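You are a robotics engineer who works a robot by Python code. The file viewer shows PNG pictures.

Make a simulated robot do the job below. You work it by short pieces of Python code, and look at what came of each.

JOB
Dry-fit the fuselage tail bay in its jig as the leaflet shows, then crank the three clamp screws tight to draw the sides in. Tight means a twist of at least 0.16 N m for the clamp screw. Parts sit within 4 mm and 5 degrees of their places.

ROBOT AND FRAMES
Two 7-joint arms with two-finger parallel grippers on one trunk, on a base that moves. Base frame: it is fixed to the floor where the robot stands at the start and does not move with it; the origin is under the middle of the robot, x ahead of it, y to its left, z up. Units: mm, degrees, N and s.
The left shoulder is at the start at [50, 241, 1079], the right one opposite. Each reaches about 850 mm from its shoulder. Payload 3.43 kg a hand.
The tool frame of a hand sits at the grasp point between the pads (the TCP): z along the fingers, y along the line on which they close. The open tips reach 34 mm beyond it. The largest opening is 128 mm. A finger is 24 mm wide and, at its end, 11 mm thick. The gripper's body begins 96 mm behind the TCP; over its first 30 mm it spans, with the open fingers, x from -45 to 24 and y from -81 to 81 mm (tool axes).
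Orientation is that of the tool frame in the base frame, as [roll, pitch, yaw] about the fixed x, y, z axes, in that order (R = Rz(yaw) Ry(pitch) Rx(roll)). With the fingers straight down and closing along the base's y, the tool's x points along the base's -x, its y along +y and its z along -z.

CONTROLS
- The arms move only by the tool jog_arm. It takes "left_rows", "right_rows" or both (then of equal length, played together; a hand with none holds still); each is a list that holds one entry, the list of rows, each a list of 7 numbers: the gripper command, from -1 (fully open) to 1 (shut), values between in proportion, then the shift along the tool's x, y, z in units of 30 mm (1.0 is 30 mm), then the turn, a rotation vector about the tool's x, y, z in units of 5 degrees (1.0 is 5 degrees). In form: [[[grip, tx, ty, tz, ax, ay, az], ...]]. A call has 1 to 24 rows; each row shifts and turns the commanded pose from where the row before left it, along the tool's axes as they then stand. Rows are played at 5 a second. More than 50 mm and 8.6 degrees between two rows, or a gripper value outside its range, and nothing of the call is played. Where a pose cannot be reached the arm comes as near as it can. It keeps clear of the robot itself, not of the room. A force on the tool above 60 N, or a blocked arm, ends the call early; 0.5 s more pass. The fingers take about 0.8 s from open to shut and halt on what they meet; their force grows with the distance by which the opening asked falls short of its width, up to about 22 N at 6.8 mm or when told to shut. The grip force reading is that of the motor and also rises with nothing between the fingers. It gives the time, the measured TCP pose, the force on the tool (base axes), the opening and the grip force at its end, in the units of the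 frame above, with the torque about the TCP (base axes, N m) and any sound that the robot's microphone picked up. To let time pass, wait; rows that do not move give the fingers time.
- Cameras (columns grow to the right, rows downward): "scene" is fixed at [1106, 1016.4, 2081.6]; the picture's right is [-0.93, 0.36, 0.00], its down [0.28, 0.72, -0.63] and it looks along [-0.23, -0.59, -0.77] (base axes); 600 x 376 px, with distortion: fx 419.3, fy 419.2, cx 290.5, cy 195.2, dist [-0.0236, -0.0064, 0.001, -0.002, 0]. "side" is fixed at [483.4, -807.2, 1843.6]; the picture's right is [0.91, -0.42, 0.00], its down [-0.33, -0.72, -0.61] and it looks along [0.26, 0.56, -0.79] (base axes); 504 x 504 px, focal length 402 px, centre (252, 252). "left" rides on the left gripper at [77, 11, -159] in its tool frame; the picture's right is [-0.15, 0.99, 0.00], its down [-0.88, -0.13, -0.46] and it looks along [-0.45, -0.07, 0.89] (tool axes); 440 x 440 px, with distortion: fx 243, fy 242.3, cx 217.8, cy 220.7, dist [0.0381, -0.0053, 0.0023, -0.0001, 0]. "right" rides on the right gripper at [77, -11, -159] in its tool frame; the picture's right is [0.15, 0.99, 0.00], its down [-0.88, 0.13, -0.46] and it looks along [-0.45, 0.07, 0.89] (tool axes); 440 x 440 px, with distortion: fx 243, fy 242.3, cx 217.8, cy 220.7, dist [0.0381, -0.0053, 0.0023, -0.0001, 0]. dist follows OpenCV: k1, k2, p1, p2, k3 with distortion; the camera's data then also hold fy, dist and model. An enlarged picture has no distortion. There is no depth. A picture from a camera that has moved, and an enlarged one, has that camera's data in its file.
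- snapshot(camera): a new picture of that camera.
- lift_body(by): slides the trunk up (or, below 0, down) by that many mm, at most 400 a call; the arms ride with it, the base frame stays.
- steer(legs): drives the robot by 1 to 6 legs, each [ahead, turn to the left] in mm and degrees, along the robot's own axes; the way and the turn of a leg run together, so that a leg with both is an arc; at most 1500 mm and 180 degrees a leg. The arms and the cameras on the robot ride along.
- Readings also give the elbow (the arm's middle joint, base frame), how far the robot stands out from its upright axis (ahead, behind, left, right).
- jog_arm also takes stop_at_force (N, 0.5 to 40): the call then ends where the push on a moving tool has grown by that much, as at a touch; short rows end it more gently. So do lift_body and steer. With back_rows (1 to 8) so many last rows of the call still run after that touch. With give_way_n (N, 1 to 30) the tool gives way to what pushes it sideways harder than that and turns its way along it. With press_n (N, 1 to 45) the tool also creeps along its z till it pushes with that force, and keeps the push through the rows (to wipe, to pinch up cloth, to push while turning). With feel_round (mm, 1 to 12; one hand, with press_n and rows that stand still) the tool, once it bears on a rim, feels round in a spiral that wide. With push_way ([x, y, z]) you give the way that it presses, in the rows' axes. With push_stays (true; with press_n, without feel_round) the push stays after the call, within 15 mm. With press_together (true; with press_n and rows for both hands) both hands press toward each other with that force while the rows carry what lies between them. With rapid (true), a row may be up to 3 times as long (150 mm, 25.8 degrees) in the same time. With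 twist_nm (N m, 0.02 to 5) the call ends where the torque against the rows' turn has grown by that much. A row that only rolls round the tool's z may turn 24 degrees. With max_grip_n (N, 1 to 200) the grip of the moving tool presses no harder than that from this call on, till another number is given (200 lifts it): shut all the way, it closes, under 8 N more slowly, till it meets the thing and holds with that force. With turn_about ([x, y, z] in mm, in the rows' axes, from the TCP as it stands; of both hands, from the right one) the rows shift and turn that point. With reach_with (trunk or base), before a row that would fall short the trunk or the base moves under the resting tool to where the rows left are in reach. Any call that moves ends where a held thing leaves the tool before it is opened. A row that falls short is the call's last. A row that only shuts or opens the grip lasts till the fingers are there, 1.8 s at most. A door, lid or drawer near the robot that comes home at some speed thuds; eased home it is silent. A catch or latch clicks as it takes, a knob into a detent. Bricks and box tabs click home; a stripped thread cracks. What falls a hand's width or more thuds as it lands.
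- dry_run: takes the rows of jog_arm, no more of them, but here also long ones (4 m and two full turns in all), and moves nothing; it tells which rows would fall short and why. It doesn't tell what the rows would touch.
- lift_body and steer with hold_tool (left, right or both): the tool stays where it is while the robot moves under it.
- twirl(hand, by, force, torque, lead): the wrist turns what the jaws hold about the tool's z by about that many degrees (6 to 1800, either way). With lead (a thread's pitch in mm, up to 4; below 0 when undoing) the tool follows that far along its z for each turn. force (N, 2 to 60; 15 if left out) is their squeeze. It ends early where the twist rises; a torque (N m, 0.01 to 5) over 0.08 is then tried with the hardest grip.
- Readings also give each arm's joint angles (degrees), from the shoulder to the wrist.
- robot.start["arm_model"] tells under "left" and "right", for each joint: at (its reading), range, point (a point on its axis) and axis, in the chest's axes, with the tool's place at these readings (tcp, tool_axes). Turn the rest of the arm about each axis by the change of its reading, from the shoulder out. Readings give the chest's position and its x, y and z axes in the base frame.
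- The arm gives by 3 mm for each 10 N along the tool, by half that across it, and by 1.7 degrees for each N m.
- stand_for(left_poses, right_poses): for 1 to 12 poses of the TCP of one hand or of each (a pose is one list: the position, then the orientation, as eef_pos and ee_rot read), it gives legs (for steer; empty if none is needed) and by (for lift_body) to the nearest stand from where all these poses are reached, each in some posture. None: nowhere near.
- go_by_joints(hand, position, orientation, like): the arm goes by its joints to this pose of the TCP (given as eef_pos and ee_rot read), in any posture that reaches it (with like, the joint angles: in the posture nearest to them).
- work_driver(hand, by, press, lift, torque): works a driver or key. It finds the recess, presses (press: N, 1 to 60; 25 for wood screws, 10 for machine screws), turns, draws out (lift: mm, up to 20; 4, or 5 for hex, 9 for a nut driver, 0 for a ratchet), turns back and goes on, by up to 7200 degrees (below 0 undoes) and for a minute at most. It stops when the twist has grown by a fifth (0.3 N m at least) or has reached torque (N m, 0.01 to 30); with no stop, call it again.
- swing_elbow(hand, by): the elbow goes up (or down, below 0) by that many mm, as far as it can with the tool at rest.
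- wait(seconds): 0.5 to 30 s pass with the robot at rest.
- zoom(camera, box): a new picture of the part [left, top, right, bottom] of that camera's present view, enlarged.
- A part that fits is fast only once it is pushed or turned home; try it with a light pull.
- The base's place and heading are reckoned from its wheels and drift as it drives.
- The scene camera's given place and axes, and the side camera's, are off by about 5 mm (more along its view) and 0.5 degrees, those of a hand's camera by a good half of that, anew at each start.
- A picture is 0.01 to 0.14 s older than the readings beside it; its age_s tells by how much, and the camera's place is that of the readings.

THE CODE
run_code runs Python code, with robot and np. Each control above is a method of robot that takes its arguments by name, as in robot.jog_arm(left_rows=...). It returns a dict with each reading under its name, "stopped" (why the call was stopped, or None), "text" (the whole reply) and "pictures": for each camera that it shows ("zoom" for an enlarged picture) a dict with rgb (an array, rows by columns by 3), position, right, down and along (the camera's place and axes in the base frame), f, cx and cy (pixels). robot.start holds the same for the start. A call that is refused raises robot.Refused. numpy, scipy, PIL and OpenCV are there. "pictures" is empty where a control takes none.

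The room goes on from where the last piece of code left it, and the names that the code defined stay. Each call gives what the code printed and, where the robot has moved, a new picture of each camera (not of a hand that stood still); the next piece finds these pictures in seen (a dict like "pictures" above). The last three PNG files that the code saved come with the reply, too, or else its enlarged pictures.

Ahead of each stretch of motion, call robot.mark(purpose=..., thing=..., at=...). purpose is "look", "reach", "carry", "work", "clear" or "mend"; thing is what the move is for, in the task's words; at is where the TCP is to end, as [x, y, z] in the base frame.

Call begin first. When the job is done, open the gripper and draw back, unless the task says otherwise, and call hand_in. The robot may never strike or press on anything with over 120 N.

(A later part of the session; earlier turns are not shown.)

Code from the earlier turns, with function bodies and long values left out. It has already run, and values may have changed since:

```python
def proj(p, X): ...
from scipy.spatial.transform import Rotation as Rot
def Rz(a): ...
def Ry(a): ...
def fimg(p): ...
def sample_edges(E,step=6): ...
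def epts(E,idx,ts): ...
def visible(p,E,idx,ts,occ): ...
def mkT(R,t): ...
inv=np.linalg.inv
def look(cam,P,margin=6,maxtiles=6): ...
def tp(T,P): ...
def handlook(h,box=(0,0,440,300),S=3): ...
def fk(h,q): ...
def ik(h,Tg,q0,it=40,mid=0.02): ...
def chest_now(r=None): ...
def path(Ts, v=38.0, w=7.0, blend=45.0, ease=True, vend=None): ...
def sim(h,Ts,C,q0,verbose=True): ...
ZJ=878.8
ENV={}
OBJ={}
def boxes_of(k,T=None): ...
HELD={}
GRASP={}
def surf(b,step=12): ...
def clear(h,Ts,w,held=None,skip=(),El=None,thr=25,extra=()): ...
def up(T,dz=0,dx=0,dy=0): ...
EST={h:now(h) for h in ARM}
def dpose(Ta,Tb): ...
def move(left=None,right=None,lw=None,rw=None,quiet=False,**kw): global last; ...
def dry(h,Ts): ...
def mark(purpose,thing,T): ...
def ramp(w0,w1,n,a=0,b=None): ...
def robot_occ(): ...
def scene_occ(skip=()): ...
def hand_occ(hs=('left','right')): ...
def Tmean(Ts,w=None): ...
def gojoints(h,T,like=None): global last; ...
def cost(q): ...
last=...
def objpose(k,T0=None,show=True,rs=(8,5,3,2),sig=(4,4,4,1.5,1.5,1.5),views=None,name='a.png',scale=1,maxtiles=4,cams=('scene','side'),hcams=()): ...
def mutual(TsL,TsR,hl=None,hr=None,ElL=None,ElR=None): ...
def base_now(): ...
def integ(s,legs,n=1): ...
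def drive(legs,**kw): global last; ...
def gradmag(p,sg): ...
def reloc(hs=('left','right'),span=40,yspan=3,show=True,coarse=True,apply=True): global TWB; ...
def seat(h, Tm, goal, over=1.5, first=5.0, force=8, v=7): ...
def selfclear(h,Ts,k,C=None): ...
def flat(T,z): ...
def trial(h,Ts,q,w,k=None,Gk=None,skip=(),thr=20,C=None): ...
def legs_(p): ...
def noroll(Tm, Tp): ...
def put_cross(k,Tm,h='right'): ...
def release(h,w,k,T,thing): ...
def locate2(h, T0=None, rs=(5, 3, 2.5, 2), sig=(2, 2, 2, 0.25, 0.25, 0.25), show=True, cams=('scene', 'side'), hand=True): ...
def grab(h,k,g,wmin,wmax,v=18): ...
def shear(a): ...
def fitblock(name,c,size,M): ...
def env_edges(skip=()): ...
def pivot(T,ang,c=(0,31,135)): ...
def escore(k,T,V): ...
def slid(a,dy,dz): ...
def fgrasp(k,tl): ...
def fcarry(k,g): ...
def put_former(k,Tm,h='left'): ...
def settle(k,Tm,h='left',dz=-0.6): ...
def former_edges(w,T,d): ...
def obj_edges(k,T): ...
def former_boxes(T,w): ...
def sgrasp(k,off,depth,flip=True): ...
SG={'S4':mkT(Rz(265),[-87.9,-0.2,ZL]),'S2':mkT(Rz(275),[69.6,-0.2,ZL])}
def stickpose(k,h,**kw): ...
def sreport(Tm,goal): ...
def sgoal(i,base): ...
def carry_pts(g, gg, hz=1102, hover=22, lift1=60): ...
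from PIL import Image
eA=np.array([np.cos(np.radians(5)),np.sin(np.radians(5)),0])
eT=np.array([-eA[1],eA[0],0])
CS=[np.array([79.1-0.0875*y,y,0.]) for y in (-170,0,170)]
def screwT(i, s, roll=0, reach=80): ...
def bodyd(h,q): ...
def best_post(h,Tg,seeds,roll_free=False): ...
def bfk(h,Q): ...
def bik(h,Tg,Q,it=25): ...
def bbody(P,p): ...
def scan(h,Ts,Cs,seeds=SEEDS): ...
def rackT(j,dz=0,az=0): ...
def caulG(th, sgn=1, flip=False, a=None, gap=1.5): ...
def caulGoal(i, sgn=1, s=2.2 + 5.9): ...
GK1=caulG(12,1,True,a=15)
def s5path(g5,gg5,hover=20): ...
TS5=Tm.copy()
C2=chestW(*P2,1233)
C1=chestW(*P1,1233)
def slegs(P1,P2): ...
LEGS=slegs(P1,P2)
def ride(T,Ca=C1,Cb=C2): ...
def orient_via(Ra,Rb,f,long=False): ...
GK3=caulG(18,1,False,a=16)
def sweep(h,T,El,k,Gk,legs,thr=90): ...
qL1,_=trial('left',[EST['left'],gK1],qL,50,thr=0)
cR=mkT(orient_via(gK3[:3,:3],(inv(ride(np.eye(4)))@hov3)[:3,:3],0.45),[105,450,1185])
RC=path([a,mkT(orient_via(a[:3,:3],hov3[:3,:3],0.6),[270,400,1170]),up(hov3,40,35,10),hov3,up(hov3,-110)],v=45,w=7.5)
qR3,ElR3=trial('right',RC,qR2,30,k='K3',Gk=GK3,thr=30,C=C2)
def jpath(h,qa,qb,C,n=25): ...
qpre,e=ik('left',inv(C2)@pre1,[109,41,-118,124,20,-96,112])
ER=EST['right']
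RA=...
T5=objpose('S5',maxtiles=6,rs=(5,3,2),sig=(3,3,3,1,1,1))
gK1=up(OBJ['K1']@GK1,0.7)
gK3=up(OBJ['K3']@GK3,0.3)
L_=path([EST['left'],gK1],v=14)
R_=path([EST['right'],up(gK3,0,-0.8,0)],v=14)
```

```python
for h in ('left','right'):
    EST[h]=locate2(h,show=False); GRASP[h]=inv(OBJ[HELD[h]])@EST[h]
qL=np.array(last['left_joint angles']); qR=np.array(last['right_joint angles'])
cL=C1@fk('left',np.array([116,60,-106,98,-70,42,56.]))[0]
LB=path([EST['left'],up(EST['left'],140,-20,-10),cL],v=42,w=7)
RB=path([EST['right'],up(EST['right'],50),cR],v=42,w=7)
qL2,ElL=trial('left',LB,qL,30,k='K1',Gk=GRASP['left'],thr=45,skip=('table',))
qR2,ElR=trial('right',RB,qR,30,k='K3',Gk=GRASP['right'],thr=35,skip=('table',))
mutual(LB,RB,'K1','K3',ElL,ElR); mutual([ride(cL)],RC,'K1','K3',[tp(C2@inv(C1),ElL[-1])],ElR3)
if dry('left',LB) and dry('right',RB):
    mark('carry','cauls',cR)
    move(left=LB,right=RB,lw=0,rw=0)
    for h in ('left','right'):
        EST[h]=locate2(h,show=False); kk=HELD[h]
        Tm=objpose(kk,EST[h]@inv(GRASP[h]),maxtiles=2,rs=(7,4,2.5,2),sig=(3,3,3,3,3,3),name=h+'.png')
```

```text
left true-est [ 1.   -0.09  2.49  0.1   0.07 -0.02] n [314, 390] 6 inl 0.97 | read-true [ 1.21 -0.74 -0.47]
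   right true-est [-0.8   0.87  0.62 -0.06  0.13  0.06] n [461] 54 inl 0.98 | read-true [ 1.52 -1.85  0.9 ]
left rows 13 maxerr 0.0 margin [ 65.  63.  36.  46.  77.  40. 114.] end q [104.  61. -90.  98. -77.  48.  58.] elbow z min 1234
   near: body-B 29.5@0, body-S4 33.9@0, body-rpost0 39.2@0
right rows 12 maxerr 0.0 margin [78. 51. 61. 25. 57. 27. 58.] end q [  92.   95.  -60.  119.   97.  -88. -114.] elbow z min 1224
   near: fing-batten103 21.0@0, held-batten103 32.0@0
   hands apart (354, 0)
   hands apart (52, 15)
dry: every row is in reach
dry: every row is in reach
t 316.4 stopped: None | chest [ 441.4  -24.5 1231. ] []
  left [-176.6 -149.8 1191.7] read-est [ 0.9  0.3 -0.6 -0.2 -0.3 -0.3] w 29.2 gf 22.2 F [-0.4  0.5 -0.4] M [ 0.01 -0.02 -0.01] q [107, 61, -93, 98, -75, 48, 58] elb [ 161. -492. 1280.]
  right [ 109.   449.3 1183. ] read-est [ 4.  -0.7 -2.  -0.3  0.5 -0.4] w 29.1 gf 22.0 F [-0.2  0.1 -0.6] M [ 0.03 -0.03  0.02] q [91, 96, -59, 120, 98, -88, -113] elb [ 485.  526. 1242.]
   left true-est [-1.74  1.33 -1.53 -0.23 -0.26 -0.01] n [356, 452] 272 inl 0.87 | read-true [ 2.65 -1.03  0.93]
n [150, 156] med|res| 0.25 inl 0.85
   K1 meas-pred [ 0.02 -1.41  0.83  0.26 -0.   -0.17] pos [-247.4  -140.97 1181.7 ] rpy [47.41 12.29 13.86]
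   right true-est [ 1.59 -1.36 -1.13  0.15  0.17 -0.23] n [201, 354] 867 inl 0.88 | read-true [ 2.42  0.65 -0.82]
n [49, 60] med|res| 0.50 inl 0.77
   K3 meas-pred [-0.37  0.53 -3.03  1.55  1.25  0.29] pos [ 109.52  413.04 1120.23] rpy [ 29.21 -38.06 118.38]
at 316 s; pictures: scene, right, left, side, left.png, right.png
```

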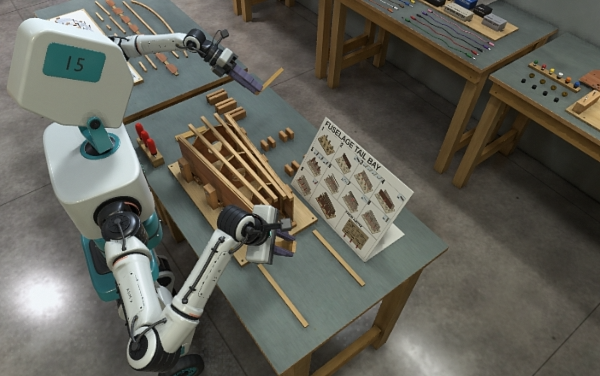

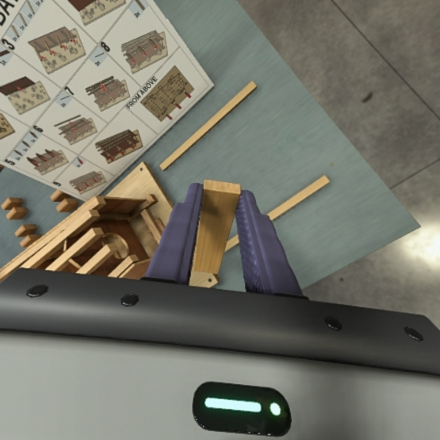

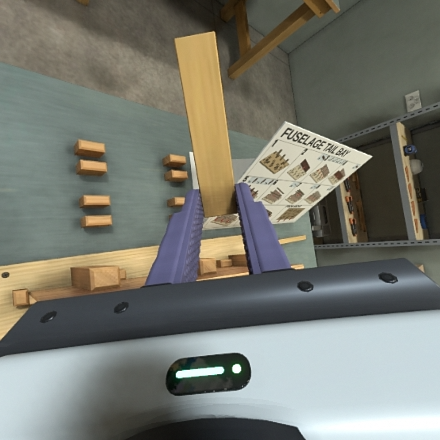

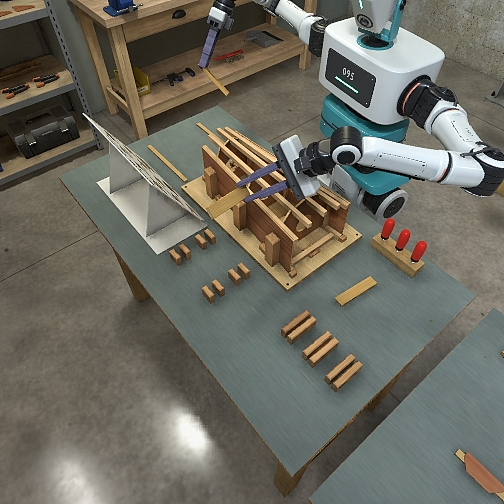

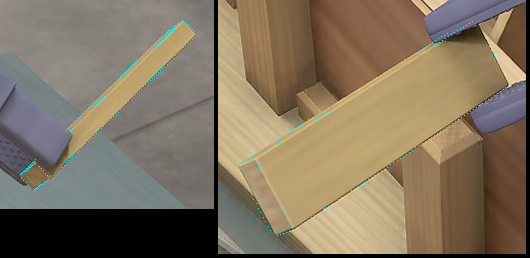

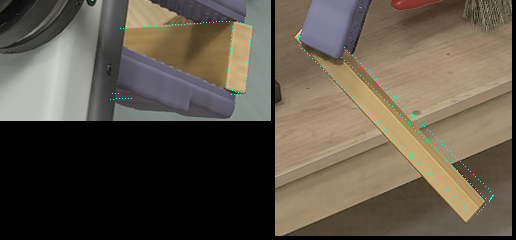

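```python
def pivot(Gk,ang):   # the part turned about the closing axis through the pads' ends
    c=np.array([0,0,30.]); M=mkT(np.eye(3),c)@mkT(Ry(ang),[0,0,0])@mkT(np.eye(3),-c); return inv(M@inv(Gk))
def caulpose(h,angs=np.arange(-12,12.1,0.75),name='a.png',show=True,cams=('scene','side'),hand=True,sig=(2.5,2.5,2.5,1,1,1)):
    k=HELD[h]; Th=EST[h]; P=np.vstack([surf(b,1000) for a in (-8,8) for b in boxes_of(k,Th@inv(pivot(GRASP[h],a)))])
    V=[look(c,P,margin=4,maxtiles=2) for c in cams]; [fimg(p) for p in V]
    occ=scene_occ(skip=(k,))+robot_occ()+hand_occ(); Gs=[gradmag(p,1.5) for p in V]; sc=[]
    for a in angs:
        E,B=obj_edges(k,Th@inv(pivot(GRASP[h],a))); idx,ts=sample_edges(E,2); Pp,Dd=epts(E,idx,ts); s=0
        for p,(gx,gy) in zip(V,Gs):
            v=visible(p,E,idx,ts,occ+B)
            if not v.any(): continue
            d=proj(p,Pp[v]+Dd[v]*1e-2)-proj(p,Pp[v]); d/=np.linalg.norm(d,axis=1)[:,None]; n=np.stack([-d[:,1],d[:,0]],1)
            q=np.round(proj(p,Pp[v])).astype(int); H,W=gx.shape[:2]; u=np.clip(q[:,0],0,W-1); w=np.clip(q[:,1],0,H-1)
            s+=np.minimum(np.linalg.norm(gx[w,u]*n[:,:1]+gy[w,u]*n[:,1:],axis=1),10).sum()
        sc.append(s)
    a=angs[int(np.argmax(sc))]; print('  pivot',a,np.round(sc).astype(int)[::2])
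    return objpose(k,Th@inv(pivot(GRASP[h],a)),views=V,rs=(6,4,2.5,2),sig=sig,name=name,show=show,scale=2)
T3=caulpose('right')
D=inv(EST['right'])@T3@GRASP['right']; print(Rot.from_matrix(D[:3,:3]).as_rotvec(degrees=True),tp(D,[0,0,30])-[0,0,30])
```

```text
pivot 4.5 [ 897  902  884  895  923 1015 1003 1065 1083 1261 1495 2278 1841 1528 1373 1328 1188]
n [54, 133] med|res| 0.33 inl 0.85
   K3 meas-pred [-0.05  0.48 -0.81  0.04  0.61  0.46] pos [ 106.85  414.27 1119.77] rpy [ 31.21 -40.31 115.53]
[ 0.61  4.75 -0.39] [-0.01  0.51  0.49]
at 316 s; pictures: a.png
```

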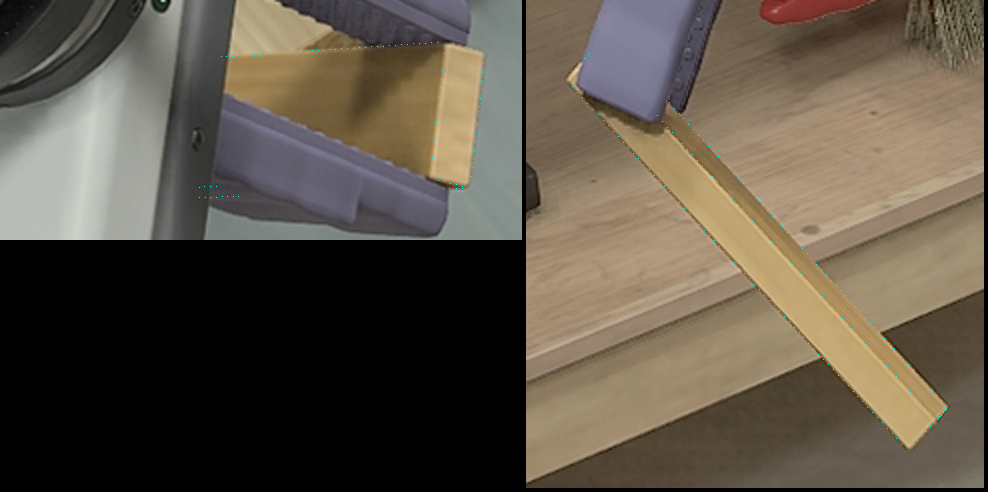

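```python
GRASP['right']=inv(T3)@EST['right']
hov3=up(caulGoal(2)@GRASP['right'],110); Rg=(inv(ride(np.eye(4)))@hov3)[:3,:3]
qR=np.array(last['right_joint angles']); ER=EST['right']
for pos in ([30,450,1235],[0,420,1235],[40,380,1235]):
  for f in (1.0,):
    cR2=mkT(orient_via(ER[:3,:3],Rg,f),pos); print(pos)
    RB2=path([ER,cR2],v=42,w=7)
    qR2,ElR=trial('right',RB2,qR,30,k='K3',Gk=GRASP['right'],thr=70)
    sweep('right',cR2,ElR[-1],'K3',GRASP['right'],LEGS)
    a=ride(cR2); RC=path([a,up(hov3,50,45,25),hov3,up(hov3,-110)],v=45,w=7.5)
    qR3,ElR3=trial('right',RC,qR2,30,k='K3',Gk=GRASP['right'],thr=8,C=C2)
    mutual([ride(EST['left'])],RC,'K1','K3',[tp(C2@inv(C1),ElL[-1])],ElR3)
Image.new('RGB',(8,8)).save('a.png')
```

```text
[30, 450, 1235]
right rows 12 maxerr 27.0 margin [19. 41. 27. 20. 63. 29.  0.] end q [ 114.  102.  -90.  123.   91.  -46. -172.] elbow z min 1169
   near: 
   near: held-S5 33.5@9, held-Fm 38.6@9, held-Fn 40.1@11, held-S3 43.6@8, held-S1 43.7@12, held-S4 73.6@7, held-S2 73.6@12, held-B 73.9@5, held-A 74.6@12
   tcp [[8.0, 410.0], [-36.0, 279.0], [-44.0, 141.0], [-15.0, 7.0], [57.0, 238.0], [198.0, 434.0], [393.0, 576.0]]
right rows 18 maxerr 20.2 margin [49. 25. 44. 17. 74. 61.  0.] end q [  81.    2. -103.   68.   14.  -43.  -92.] elbow z min 1182
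   near: held-A 0.1@17, held-jig 0.3@17, held-cledge2 1.5@17, fing-A 1.8@16, held-cblk2-1 2.5@17, held-cblk21 2.5@17, held-fpost2 5.6@14, held-S2 6.4@17, held-Fn 7.1@17
   hands apart (42, 14)
[0, 420, 1235]
right rows 12 maxerr 11.6 margin [28. 47. 29. 20. 67. 29.  0.] end q [ 127.   97. -105.  121.   90.  -44. -172.] elbow z min 1206
   near: 
   near: held-S5 33.5@9, held-Fn 38.1@12, held-Fm 38.2@10, held-S3 43.6@7, held-S1 43.8@12, held-S4 73.6@6, held-S2 73.7@13, held-B 73.9@6, held-A 73.9@13
   tcp [[-19.0, 377.0], [-54.0, 240.0], [-51.0, 100.0], [-11.0, -35.0], [47.0, 196.0], [176.0, 397.0], [361.0, 548.0]]
right rows 17 maxerr 5.4 margin [41. 24. 37. 19. 74. 63.  0.] end q [  83.    1. -105.   68.   15.  -43.  -89.] elbow z min 1190
   near: held-A 0.1@16, held-jig 0.3@16, held-cledge2 1.5@16, fing-A 1.8@15, held-cblk2-1 2.5@16, held-cblk21 2.5@16, held-fpost2 5.5@13, held-S2 6.4@16, held-Fn 7.1@16
   hands apart (42, 13)
[40, 380, 1235]
right rows 12 maxerr 0.0 margin [77. 43. 76. 13. 68. 29.  0.] end q [  93.  104.  -71.  130.   96.  -40. -172.] elbow z min 1238
   near: 
   near: held-S5 33.5@7, held-Fn 37.7@4, held-Fm 37.8@8, held-S3 43.6@4, held-S1 43.8@10, held-S2 73.6@11, held-A 73.9@12, held-S4 76.5@3, held-B 80.8@3
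   tcp [[24.0, 341.0], [-2.0, 217.0], [5.0, 90.0], [45.0, -30.0], [103.0, 184.0], [224.0, 368.0], [398.0, 505.0]]
right rows 17 maxerr 0.0 margin [78. 25. 58. 11. 73. 52.  6.] end q [  72.    2.  -89.   68.   10.  -45. -105.] elbow z min 1139
   near: held-A 0.1@16, held-jig 0.3@16, held-cledge2 1.5@16, fing-A 1.8@15, held-cblk2-1 2.5@16, held-cblk21 2.5@16, held-fpost2 5.7@13, held-S2 6.4@16, held-Fn 7.1@16
   hands apart (43, 13)
at 316 s; pictures: a.png
```

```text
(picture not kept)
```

```python
for dy,pos in ((-35,[70,470,1245]),(-50,[80,490,1245]),(-50,[60,440,1245])):
    cR2=mkT(Rz(dy)@Rg,pos); print(dy,pos,dpose(ER,cR2))
    RB2=path([ER,cR2],v=42,w=7)
    qR2,ElR=trial('right',RB2,qR,30,k='K3',Gk=GRASP['right'],thr=70)
    sweep('right',cR2,ElR[-1],'K3',GRASP['right'],LEGS)
    a=ride(cR2); RC=path([a,up(hov3,50,45,25),hov3,up(hov3,-110)],v=45,w=7.5)
    qR3,ElR3=trial('right',RC,qR2,30,k='K3',Gk=GRASP['right'],thr=2,C=C2)
Image.new('RGB',(8,8)).save('a.png')
```

```text
-35 [70, 470, 1245] [-36.59  21.36  61.13  42.06  26.67  12.82]
right rows 9 maxerr 0.0 margin [79. 41. 84.  5. 69. 28. 46.] end q [  89.  106.  -63.  139.   59.  -61. -126.] elbow z min 1243
   near: 
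   near: held-S5 43.6@10, held-Fn 48.4@11, held-Fm 51.0@9, held-S3 53.6@9, held-S1 53.8@11, held-S4 83.6@6, held-B 84.7@5, held-S2 85.2@12, held-A 85.8@12
   tcp [[46.0, 433.0], [-5.0, 312.0], [-23.0, 181.0], [-6.0, 50.0], [80.0, 276.0], [232.0, 463.0], [435.0, 593.0]]
right rows 19 maxerr 0.0 margin [ 82.  25.  60.   3. 107.  35.  48.] end q [  71.    2.  -87.   68.    9.  -46. -107.] elbow z min 1133
   near: held-A 0.1@18, held-jig 0.3@18, held-cledge2 1.5@18, fing-A 1.8@17
-50 [80, 490, 1245] [-26.59  41.36  61.13  45.08  20.91  -1.22]
right rows 9 maxerr 0.0 margin [79. 49. 87.  4. 69. 27. 59.] end q [  87.   98.  -60.  140.   49.  -81. -112.] elbow z min 1244
   near: 
   near: held-S5 43.6@10, held-Fn 47.9@10, held-S3 53.6@9, held-S1 53.8@11, held-Fm 67.2@9, held-S4 83.6@7, held-B 84.5@6, held-S2 89.0@11
   tcp [[54.0, 454.0], [-3.0, 334.0], [-27.0, 203.0], [-15.0, 71.0], [77.0, 298.0], [236.0, 485.0], [446.0, 612.0]]
right rows 19 maxerr 0.0 margin [ 84.  25.  61.   2. 116.  23.  56.] end q [  71.    2.  -86.   68.    9.  -46. -107.] elbow z min 1132
   near: held-A 0.1@18, held-jig 0.3@18, held-cledge2 1.5@18, fing-A 1.8@17
-50 [60, 440, 1245] [-46.59  -8.64  61.13  45.08  20.91  -1.22]
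right rows 9 maxerr 0.0 margin [79. 52. 87.  2. 70. 20. 60.] end q [  88.   84.  -60.  142.   45.  -95. -106.] elbow z min 1242
   near: 
   near: held-S5 43.5@9, held-Fm 47.8@9, held-Fn 48.1@11, held-S3 53.6@7, held-S1 53.8@11, held-S2 83.6@12, held-A 83.9@12, held-S4 84.4@4, held-B 87.0@4
   tcp [[39.0, 402.0], [-4.0, 280.0], [-14.0, 151.0], [11.0, 24.0], [87.0, 245.0], [229.0, 431.0], [423.0, 563.0]]
right rows 18 maxerr 0.0 margin [ 82.  25.  60.   2. 120.  17.  57.] end q [  71.    2.  -87.   68.    9.  -46. -106.] elbow z min 1135
   near: held-A 0.1@17, held-jig 0.3@17, held-cledge2 1.5@17, fing-A 1.8@16
at 316 s; pictures: a.png
```

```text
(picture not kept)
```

```python
cR2=mkT(Rz(-35)@Rg,[25,520,1240]); RB2=path([ER,cR2],v=42,w=7.5)
qR2,ElR=trial('right',RB2,qR,30,k='K3',Gk=GRASP['right'],thr=70)
sweep('right',cR2,ElR[-1],'K3',GRASP['right'],LEGS,thr=130)
a=ride(cR2); RC=path([a,up(hov3,50,45,25),hov3,up(hov3,-110)],v=45,w=7.5)
qR3,ElR3=trial('right',RC,qR2,30,k='K3',Gk=GRASP['right'],thr=2,C=C2)
if dry('right',RB2):
    mark('carry','cauls',cR2)
    move(right=RB2,rw=0)
    T3=caulpose('right',show=True); print(min(tp(T3,[[-67,0,0],[67,0,0]])[:,2]))
```

```text
right rows 9 maxerr 0.0 margin [79. 47. 82. 18. 69. 28. 41.] end q [  86.  100.  -65.  126.   57.  -55. -131.] elbow z min 1244
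   near: 
   near: held-S5 48.1@11, held-S3 48.6@11, held-Fn 50.4@11, held-Fm 60.9@9, held-S1 65.8@12, held-S4 78.6@11, held-B 78.9@10, held-S2 100.4@12, held-A 108.1@12, held-rpost2 117.9@6, held-rpost1 117.9@9
   tcp [[-3.0, 479.0], [-65.0, 343.0], [-89.0, 195.0], [-73.0, 47.0], [15.0, 294.0], [176.0, 501.0], [394.0, 646.0]]
right rows 19 maxerr 0.0 margin [ 84.  25.  60.  13. 108.  41.  42.] end q [  71.    2.  -87.   68.    9.  -46. -107.] elbow z min 1133
   near: held-A 0.1@18, held-jig 0.3@18, held-cledge2 1.5@18, fing-A 1.8@17
dry: every row is in reach
t 318.6 stopped: None | chest [ 441.4  -24.5 1231. ] []
  right [  27.   520.  1240.3] read-est [ 2.   0.   0.3 -0.3  0.4 -0.1] w 29.1 gf 21.9 F [ 0.  -0.8  0.2] M [-0.02 -0.05  0.  ] q [85, 101, -64, 126, 58, -55, -132] elb [ 510.  519. 1244.]
  pivot -0.75 [1051 1116 1306 1374 1483 1687 2133 2907 3094 1967 1756 1670 1818 1725 1620 1502 1297]
n [133, 160] med|res| 0.33 inl 0.84
   K3 meas-pred [ 0.   -0.33  0.59  0.32  0.64 -0.96] pos [  -3.8   532.48 1175.33] rpy [ -65.74  -89.92 -134.78]
1108.3298242951519
at 319 s; pictures: scene, right, side, a.png
```

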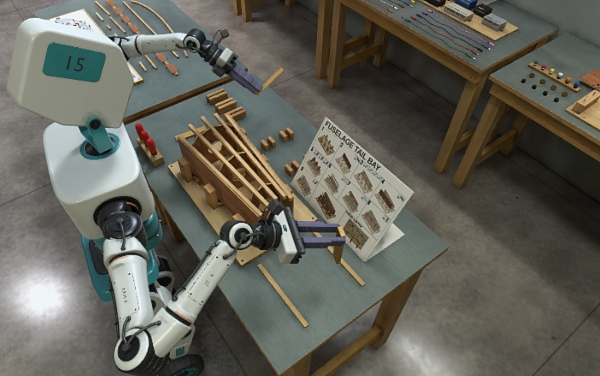

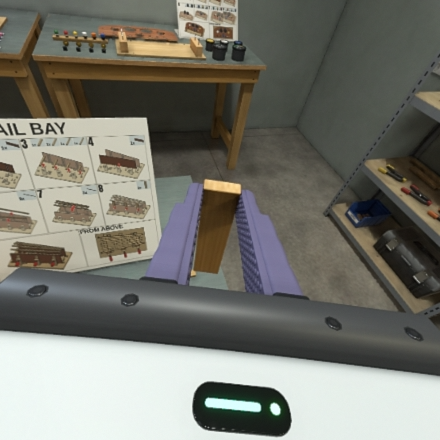

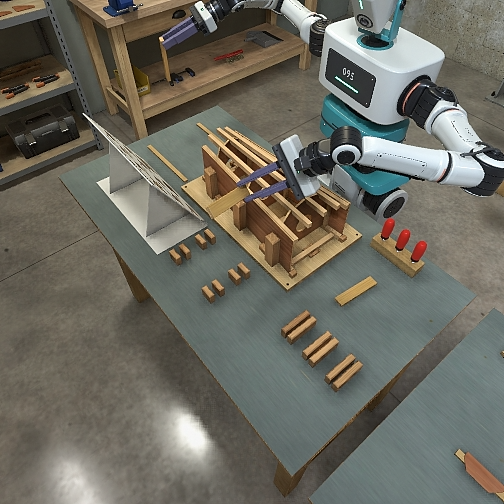

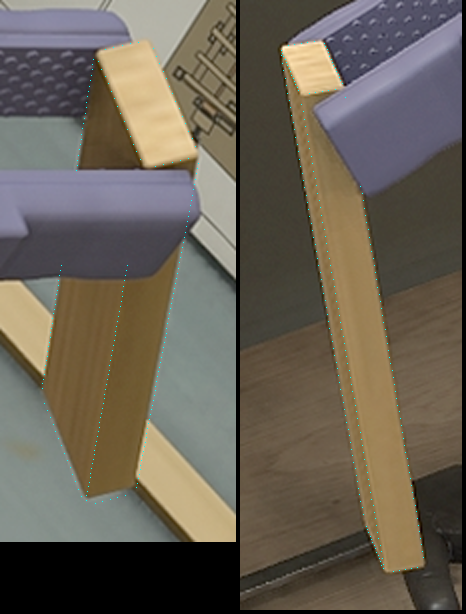

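```python
GRASP['right']=inv(T3)@EST['right']
mark('carry','cauls',ride(EST['left']))
drive(LEGS)
reloc(span=45,yspan=4)
CF=chest_now()
```

```text
base [781.7  64.9 161.1] stands out [629.0, 280.0, 565.0, 611.0]
t 324.1 stopped: None | chest [ 786.4   68.1 1230.1] []
  left [ 154.5   62.  1191.3] read-est [0. 0. 0. 0. 0. 0.] w 29.2 gf 21.9 F [-0.2 -1.2 -0.6] M [ 0.01 -0.04 -0.02] q [106, 61, -93, 98, -75, 48, 58] elb [ 422. -339. 1278.]
  right [ 480.3  680.6 1241. ] read-est [0. 0. 0. 0. 0. 0.] w 29.1 gf 22.2 F [ 0.2 -0.4 -0.4] M [0.01 0.01 0.02] q [85, 101, -64, 126, 58, -55, -132] elb [ 952.  593. 1243.]
  coarse [[4950.9, -6.0, 3.0, 0.0], [4794.8, -3.0, 0.0, -0.5], [4656.9, -6.0, 6.0, 0.0]] median 1757
n [897, 147] med|res| 0.19 inl 0.95
  base shift [-5.22  1.92  0.08  0.09] hands [-0.01 -0.03  0.03 -0.07  0.09  0.03  0.02  0.03 -0.01  0.44 -0.12 -0.02]
  base now [777.   67.5 161.2]
at 324 s; pictures: scene, right, left, side, a.png
```

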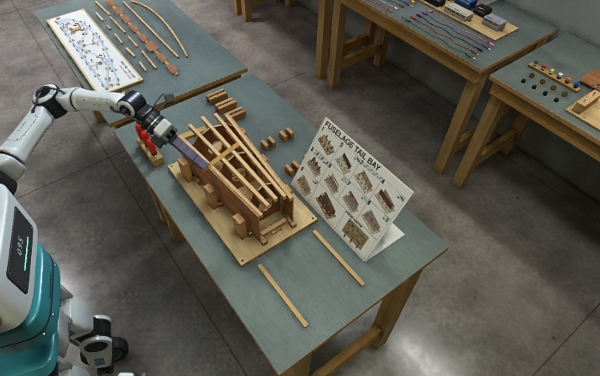

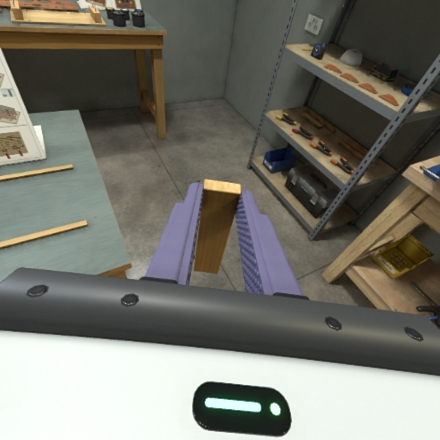

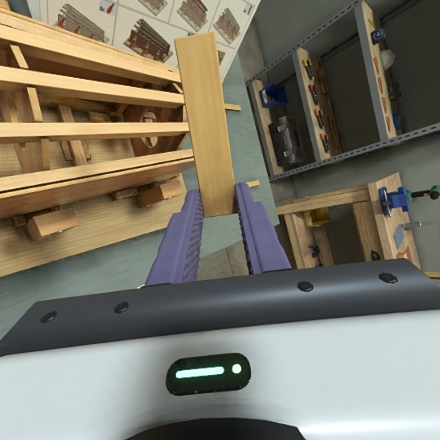

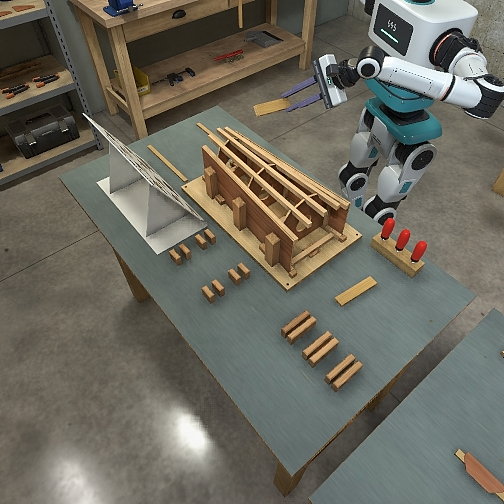

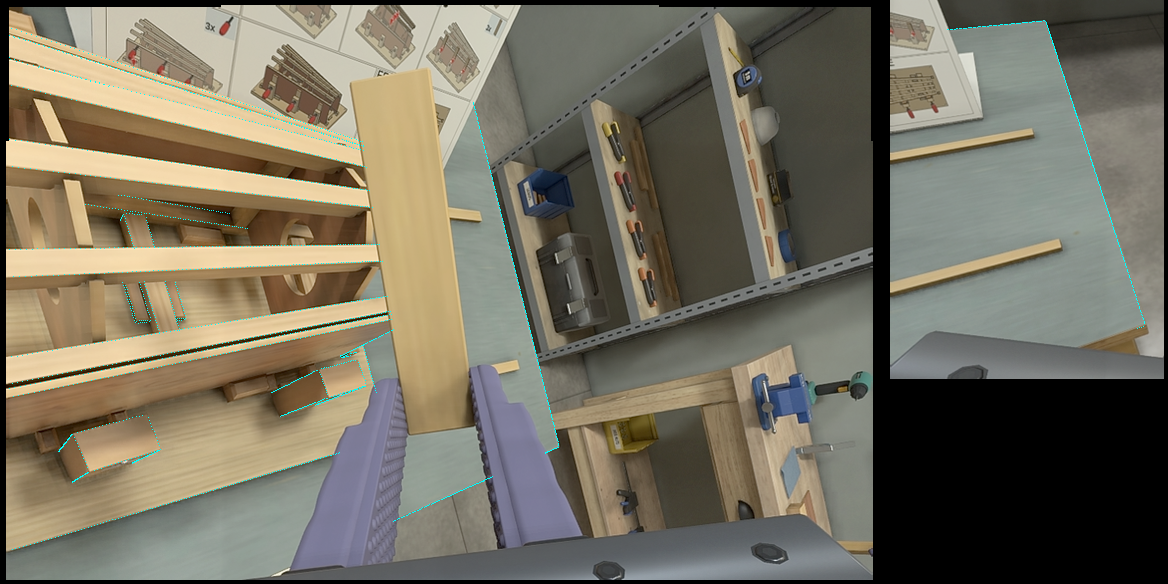

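```python
EST['left']=locate2('left',show=False)
TA=objpose('A',maxtiles=6,rs=(4,3,2),sig=(2,2,.3,.5,.5,.5),show=False); print(boxes_of('A',np.eye(4))[0][:2])
TK=caulpose('left',name='a.png'); 
for kk in ('cblk1-1','cblk11','cledge1'): print(kk,ENV[kk][0].round(1),ENV[kk][1].round(1))
p=handlook('left',(0,170,200,260),S=6); Image.fromarray((255*(p['rgb']/255.)**0.7).astype(np.uint8)).save('b.png')
qL=np.array(last['left_joint angles']); GRASP['left']=inv(TK)@EST['left']
hov1=up(caulGoal(1)@GRASP['left'],110); pre1=up(hov1,25,35,3)
qpre,e=ik('left',inv(CF)@pre1,[109,41,-118,124,20,-96,112]); print(qpre.round(0),e)
Ts,El=jpath('left',qL,qpre,CF); clear('left',Ts,30,held=('K1',inv(GRASP['left'])),El=El,thr=60)
print([T[:3,3].round(0).tolist() for T in Ts[::3]])
```

```text
left true-est [-0.39  0.16 -0.62 -0.04  0.06 -0.01] n [402, 466] 1348 inl 0.94 | read-true [ 0.39 -0.16  0.62]
n [358, 483] med|res| 0.09 inl 0.97
   A meas-pred [ 0.07 -0.44  0.11  0.06  0.01  0.02] pos [ 79.35   0.08 878.91] rpy [  -0.06   -0.01 -174.94]
(array([ 0.,  0., 75.]), array([  2., 240.,  75.]))
  pivot 0.75 [1677 2009 2153 2288 2356 2395 2182 2502 3386 3787 2879 2427 2230 2054 1884 1830 1736]
n [152, 156] med|res| 0.38 inl 0.71
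   K1 meas-pred [ 0.61 -0.66  0.34  0.73 -0.49 -0.73] pos [  84.85   84.71 1181.69] rpy [48.06 12.34  2.99]
cblk1-1 [ 91.5 -21.5 888.8] [ 7.5  5.2 10. ]
cblk11 [ 87.6  23.3 888.8] [ 7.5  5.2 10. ]
cledge1 [ 96.7   1.5 888.8] [ 2.2 14.  10. ]
[ 108.   43. -119.  124.   17.  -95.  112.] 0.0026805005184735
   dev 57 sink 0 body 116
   near: held-A 20.9@22, held-S2 24.3@22, held-Fm 32.3@23, held-fpost1 38.0@24, held-S1 42.1@21
[[150.0, 64.0, 1192.0], [178.0, 130.0, 1227.0], [194.0, 170.0, 1264.0], [193.0, 186.0, 1290.0], [175.0, 182.0, 1297.0], [152.0, 160.0, 1279.0], [135.0, 123.0, 1239.0], [134.0, 70.0, 1187.0], [155.0, 6.0, 1141.0]]
at 324 s; pictures: a.png, b.png
```

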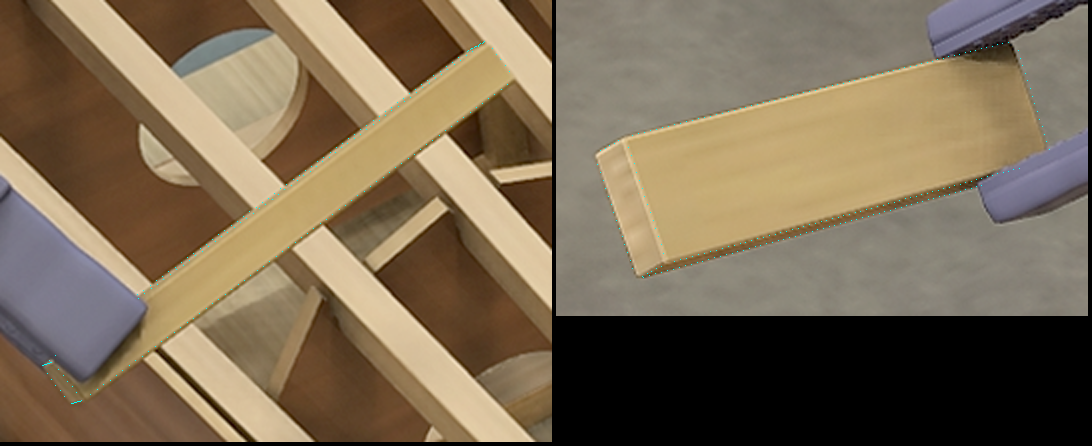

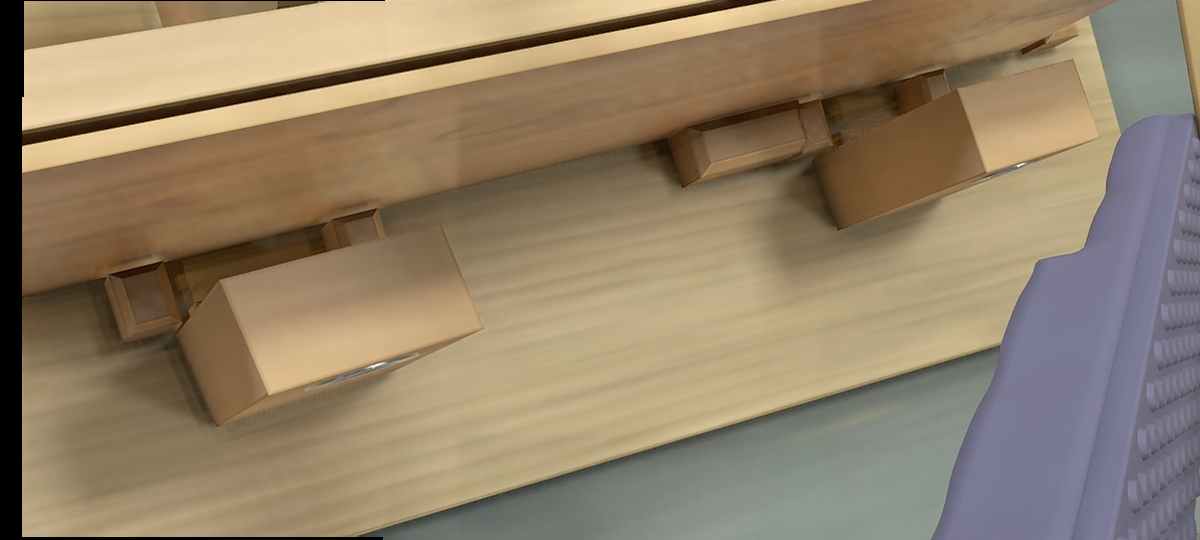

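```python
pre1=up(hov1,20,40,3.5)
qpre,e=ik('left',inv(CF)@pre1,qpre)
mark('carry','caul',caulGoal(1)@GRASP['left'])
gojoints('left',pre1,like=qpre)
EST['left']=locate2('left',show=False)
TK=caulpose('left',name='a.png')
def creport(Tm,i):
    o=[]
    for u in (-67.3,67.3):
        d=tp(Tm,[u,0,0])-CS[i]; o.append(np.round([d@eA-5.9,d@eT,d[2]-ZJ],1))
    n=Tm[:3,2]; print('   caul bottom (gap to clamped face, along, height)',o[0],'top',o[1],'yaw %.1f'%(np.degrees(np.arctan2(n[1],n[0]))-5))
creport(TK,1)
```

```text
Traceback (most recent call last):
  File "code136", line 4, in <module>
    gojoints('left',pre1,like=qpre)
    ~~~~~~~~^^^^^^^^^^^^^^^^^^^^^^^
  File "code36", line 6, in gojoints
    last=robot.go_by_joints(hand=h,position=Tb[:3,3].tolist(),orientation=Rot.from_matrix(Tb[:3,:3]).as_euler('xyz',degrees=True).tolist(),**kw)
Refused: it found no way there; nothing moved
at 324 s; pictures: scene, side
```

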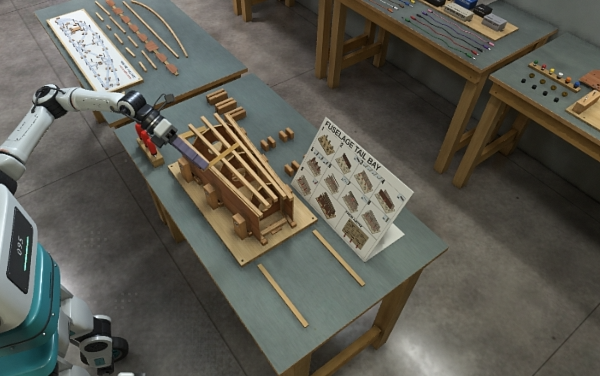

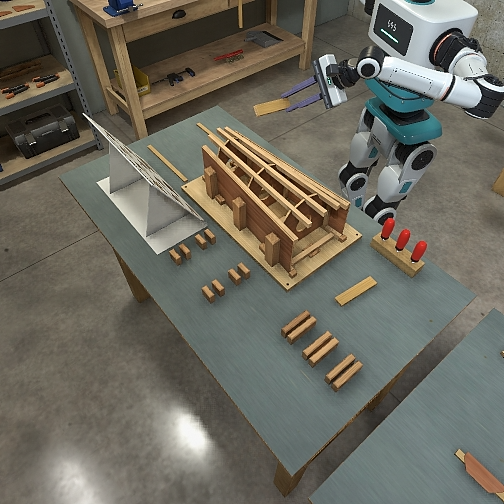

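```python
def jrows(h,qa,qb,C,Tb=None,v=42,w=7.5):
    Q=np.linspace(qa,qb,13); R,p,P,W=bfk(h,Q); Ts=[C@mkT(r,x) for r,x in zip(R,p)]
    d0=inv(Ts[0])@EST[h]; d1=np.eye(4) if Tb is None else inv(Ts[-1])@Tb; out=[]
    for T,f in zip(Ts,np.linspace(0,1,len(Ts))):
        out.append(T@mkT(orient_via(d0[:3,:3],d1[:3,:3],f),d0[:3,3]*(1-f)+d1[:3,3]*f))
    return out
hov1=up(caulGoal(1,s=2.2+5.9+2.9)@GRASP['left'],112)
W_=jrows('left',qL,qpre,CF,pre1)
LC=path(W_+[hov1],v=42,w=7.8,blend=15); print(len(LC))
Q,Er,El=sim('left',LC,CF,qL); print(Q[::3].round(0))
dry('left',LC); dry('left',LC[:24]); dry('left',LC+[up(hov1,-50),up(hov1,-112)])
```

```text
25
left rows 25 maxerr 0.0 margin [51. 69. 27. 20. 90. 19. 65.] end q [  97.   46. -111.  118.   10.  -91.  106.] elbow z min 1251
[[ 105.   60.  -92.   98.  -74.   45.   59.]
 [ 100.   58.  -88.  102.  -67.   30.   69.]
 [  99.   56.  -90.  105.  -67.   12.   87.]
 [ 118.   51. -118.  109.  -55.  -16.  102.]
 [ 117.   48. -120.  112.  -33.  -33.  100.]
 [ 113.   47. -118.  116.  -16.  -49.  100.]
 [ 107.   47. -114.  120.   -2.  -68.  102.]
 [ 102.   46. -111.  124.   10.  -90.  105.]
 [  97.   46. -111.  118.   10.  -91.  106.]]
dry: every row is in reach
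dry: every row is in reach
dry: every row is in reach
at 324 s; pictures: scene, side
```

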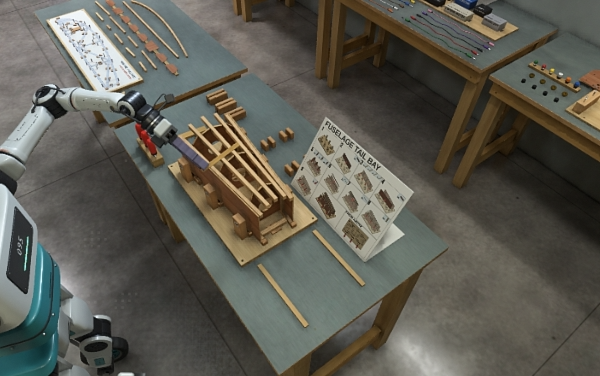

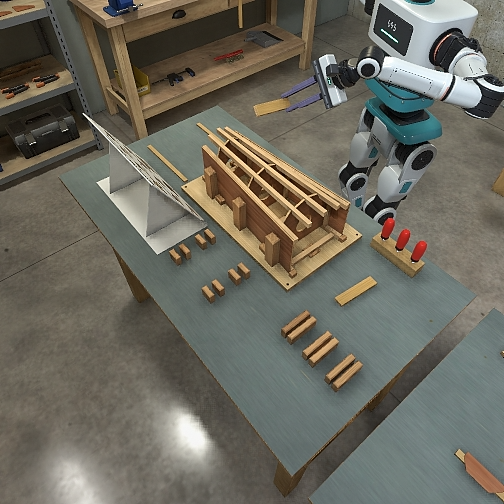

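```python
def creport(Tm,i):
    o=[]
    for u in (-67.3,67.3):
        d=tp(Tm,[u,0,0])-CS[i]; o.append(np.round([d@eA-5.9,d@eT,d[2]-ZJ],1))
    n=Tm[:3,2]; print('   caul bottom (gap to clamped face, along, height)',o[0],'top',o[1],'yaw %.1f'%(np.degrees(np.arctan2(n[1],n[0]))-5))
hov1=up(caulGoal(1,s=2.2+5.9+13)@GRASP['left'],114)
LC=path(W_+[hov1],v=44,w=8.1,blend=15,vend=2.5); print(len(LC))
Q,Er,El=sim('left',LC,CF,qL); clear('left',LC,30,held=('K1',inv(GRASP['left'])),El=El,thr=30)
if dry('left',LC):
    move(left=LC,lw=0)
    EST['left']=locate2('left',show=False)
    TK=caulpose('left',name='a.png'); creport(TK,1)
```

```text
24
left rows 24 maxerr 0.0 margin [51. 69. 26. 19. 90. 19. 65.] end q [  98.   46. -111.  120.   10.  -92.  107.] elbow z min 1254
   near: held-A 13.0@23, held-fpost1 17.0@23, held-S2 19.1@23, held-Fm 19.5@23
dry: every row is in reach
t 329.4 stopped: None | chest [ 781.6   69.7 1230. ] []
  left [ 133.8    4.2 1121.2] read-est [ 0.8  0.   1.2 -0.1  0.1  0.2] w 29.2 gf 22.1 F [ 0.1 -0.5 -0.5] M [-0.   -0.01  0.03] q [104, 44, -119, 120, 14, -92, 112] elb [ 373. -256. 1280.]
   left true-est [ 1.72  0.26  0.58 -0.05 -0.05  0.11] n [447, 508] 875 inl 0.93 | read-true [-0.9  -0.22  0.58]
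  pivot 0.0 [1285 1360 1522 1622 1646 1677 1879 2489 3019 2272 1843 1758 1807 1740 1788 1622 1530]
n [119, 135] med|res| 0.24 inl 0.91
   K1 meas-pred [-0.54 -0.37 -0.3  -0.09  0.19 -1.99] pos [ 101.35    1.61 1060.35] rpy [137.66 -89.8   45.46]
   caul bottom (gap to clamped face, along, height) [ 16.2  -0.5 114.3] top [ 16.6  -0.2 248.9] yaw -1.9
at 329 s; pictures: scene, left, side, a.png
```

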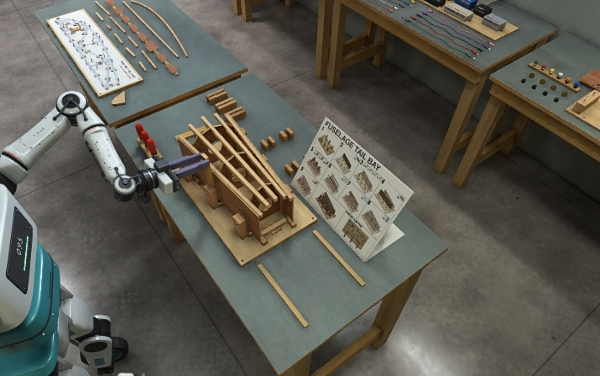

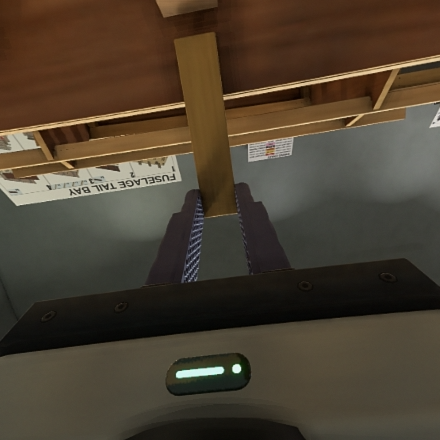

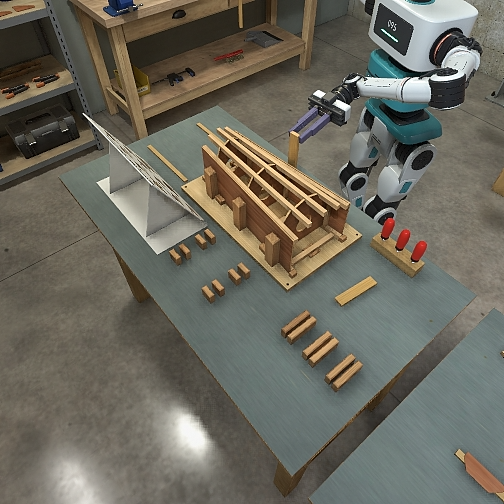

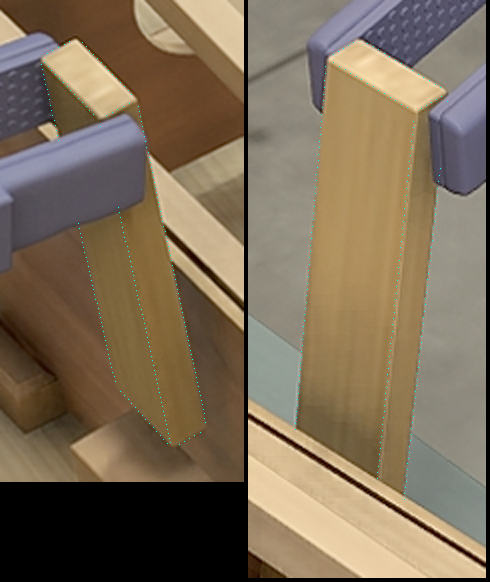

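```python
def square(Tm,h):   # the pads fix the caul's width direction
    y=EST[h][:3,1]*np.sign(EST[h][:3,1]@Tm[:3,1]); x=Tm[:3,0]; y=y-x*(x@y); y/=np.linalg.norm(y)
    return mkT(np.column_stack([x,y,np.cross(x,y)]),Tm[:3,3])
TK=square(TK,'left'); creport(TK,1); GRASP['left']=inv(TK)@EST['left']
cg=lambda h,i,gap,z: up(caulGoal(i,s=gap+5.9)@GRASP[h],z)
Ts=path([EST['left'],cg('left',1,4.8,110),cg('left',1,4.3,28)],v=12,blend=6,vend=2)
move(left=Ts,lw=0,stop_at_force=4)
EST['left']=locate2('left',show=False)
TK=square(caulpose('left',name='a.png',angs=np.arange(-4,4.1,0.5)),'left'); creport(TK,1)
```

```text
caul bottom (gap to clamped face, along, height) [ 16.2  -0.5 114.3] top [ 16.6  -0.2 248.9] yaw -0.6
t 333.6 stopped: None | chest [ 781.4   69.8 1229.7] []
  left [ 122.3    4.3 1033.4] read-est [-0.2  0.3 -1.1 -0.2  0.3 -0.2] w 29.2 gf 22.5 F [-0.3 -0.4  0.7] M [-0.02  0.03 -0.02] q [93, 40, -123, 111, 4, -90, 120] elb [ 360. -237. 1230.]
   left true-est [-0.43  0.62 -1.33 -0.18  0.18 -0.12] n [448, 505] 377 inl 0.95 | read-true [ 0.22 -0.27  0.28]
  pivot 1.0 [1450 1413 1383 1693 1688 1830 1580 1417 1360]
n [118, 34] med|res| 0.58 inl 0.73
   K1 meas-pred [-0.21  0.37  0.18 -0.04  0.04 -1.03] pos [ 89.36   1.84 973.  ] rpy [ 14.4  -89.21 169.45]
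   caul bottom (gap to clamped face, along, height) [ 5.4  0.7 26.9] top [  3.6   1.2 161.5] yaw -0.1
at 334 s; pictures: scene, left, side, a.png
```

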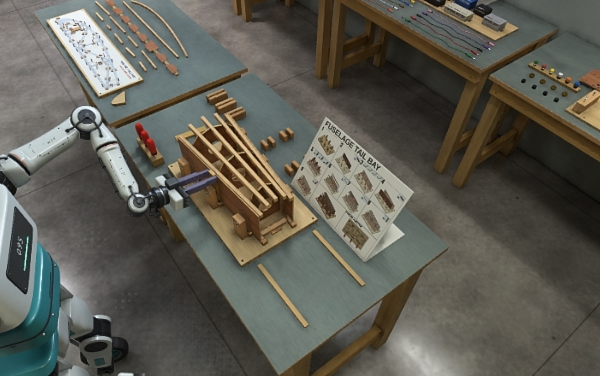

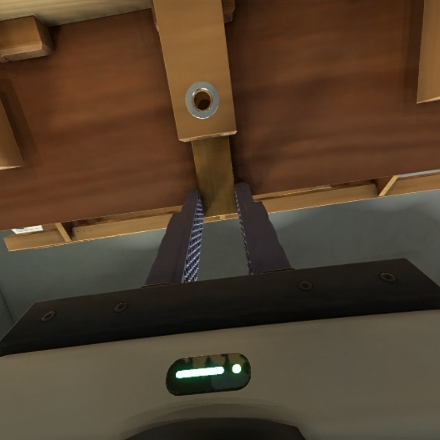

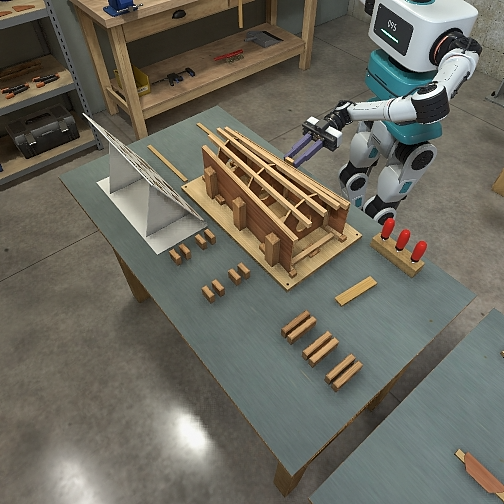

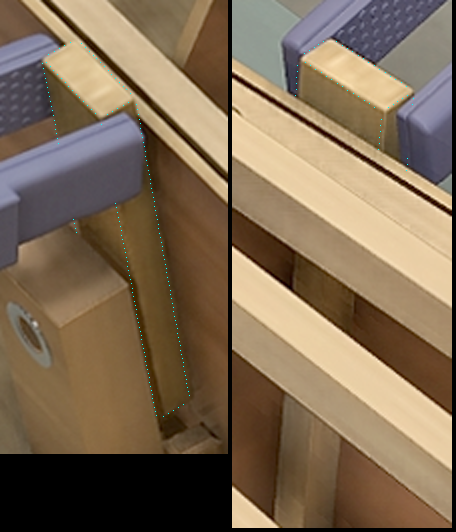

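```python
Tk=Tmean([TK,EST['left']@inv(GRASP['left'])]) if True else TK
creport(Tk,1); GRASP['left']=inv(Tk)@EST['left']
def cg(h,i,gap,z,lean=0.):
    # lean: the top stands that many mm farther from the side than the foot
    T=caulGoal(i,s=gap+5.9); f=tp(T,[-67.3,0,0]); M=mkT(np.eye(3),f)@mkT(Rot.from_rotvec(eT*lean/134.6).as_matrix(),[0,0,0])@mkT(np.eye(3),-f)
    return up(M@T@GRASP[h],z)
Ts=path([EST['left'],cg('left',1,2.2,24,0.8),cg('left',1,2.4,10,0.6),cg('left',1,2.7,-1.2,0.2)],v=6,blend=2,vend=2)
move(left=Ts,lw=0,stop_at_force=4)
EST['left']=locate2('left',show=False)
creport(EST['left']@inv(GRASP['left']),1)
TK=square(caulpose('left',name='a.png',angs=np.arange(-3,3.1,0.5)),'left'); creport(TK,1)
```

```text
caul bottom (gap to clamped face, along, height) [ 4.4  0.5 26.8] top [  3.8   1.  161.4] yaw -0.1
t 335.2 stopped: None | chest [ 782.1   70.9 1230.2] []
  left [ 121.2    1.9 1007.4] read-est [-0.  -1.8  2.5  0.2  0.1 -0.3] w 29.2 gf 21.8 F [0.  1.1 1.8] M [-0.01 -0.01 -0.03] q [90, 38, -124, 109, 2, -90, 123] elb [ 356. -232. 1220.]
   left true-est [ 0.26 -1.08  1.89  0.13 -0.28 -0.15] n [452, 451] 308 inl 0.94 | read-true [-0.27 -0.67  0.65]
   caul bottom (gap to clamped face, along, height) [ 3.5 -0.8  0.5] top [  3.   -1.  135.1] yaw -0.1
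  pivot 1.0 [ 916  928 1036  967 1190  935  789]
n [91, 1] med|res| 0.41 inl 0.81
   K1 meas-pred [-0.03  0.93  0.59  0.1   0.58 -2.69] pos [ 89.22   0.9  947.15] rpy [ -20.84  -89.33 -157.  ]
   caul bottom (gap to clamped face, along, height) [5.  0.3 1.1] top [  3.5  -0.2 135.6] yaw -0.1
at 335 s; pictures: scene, left, side, a.png
```

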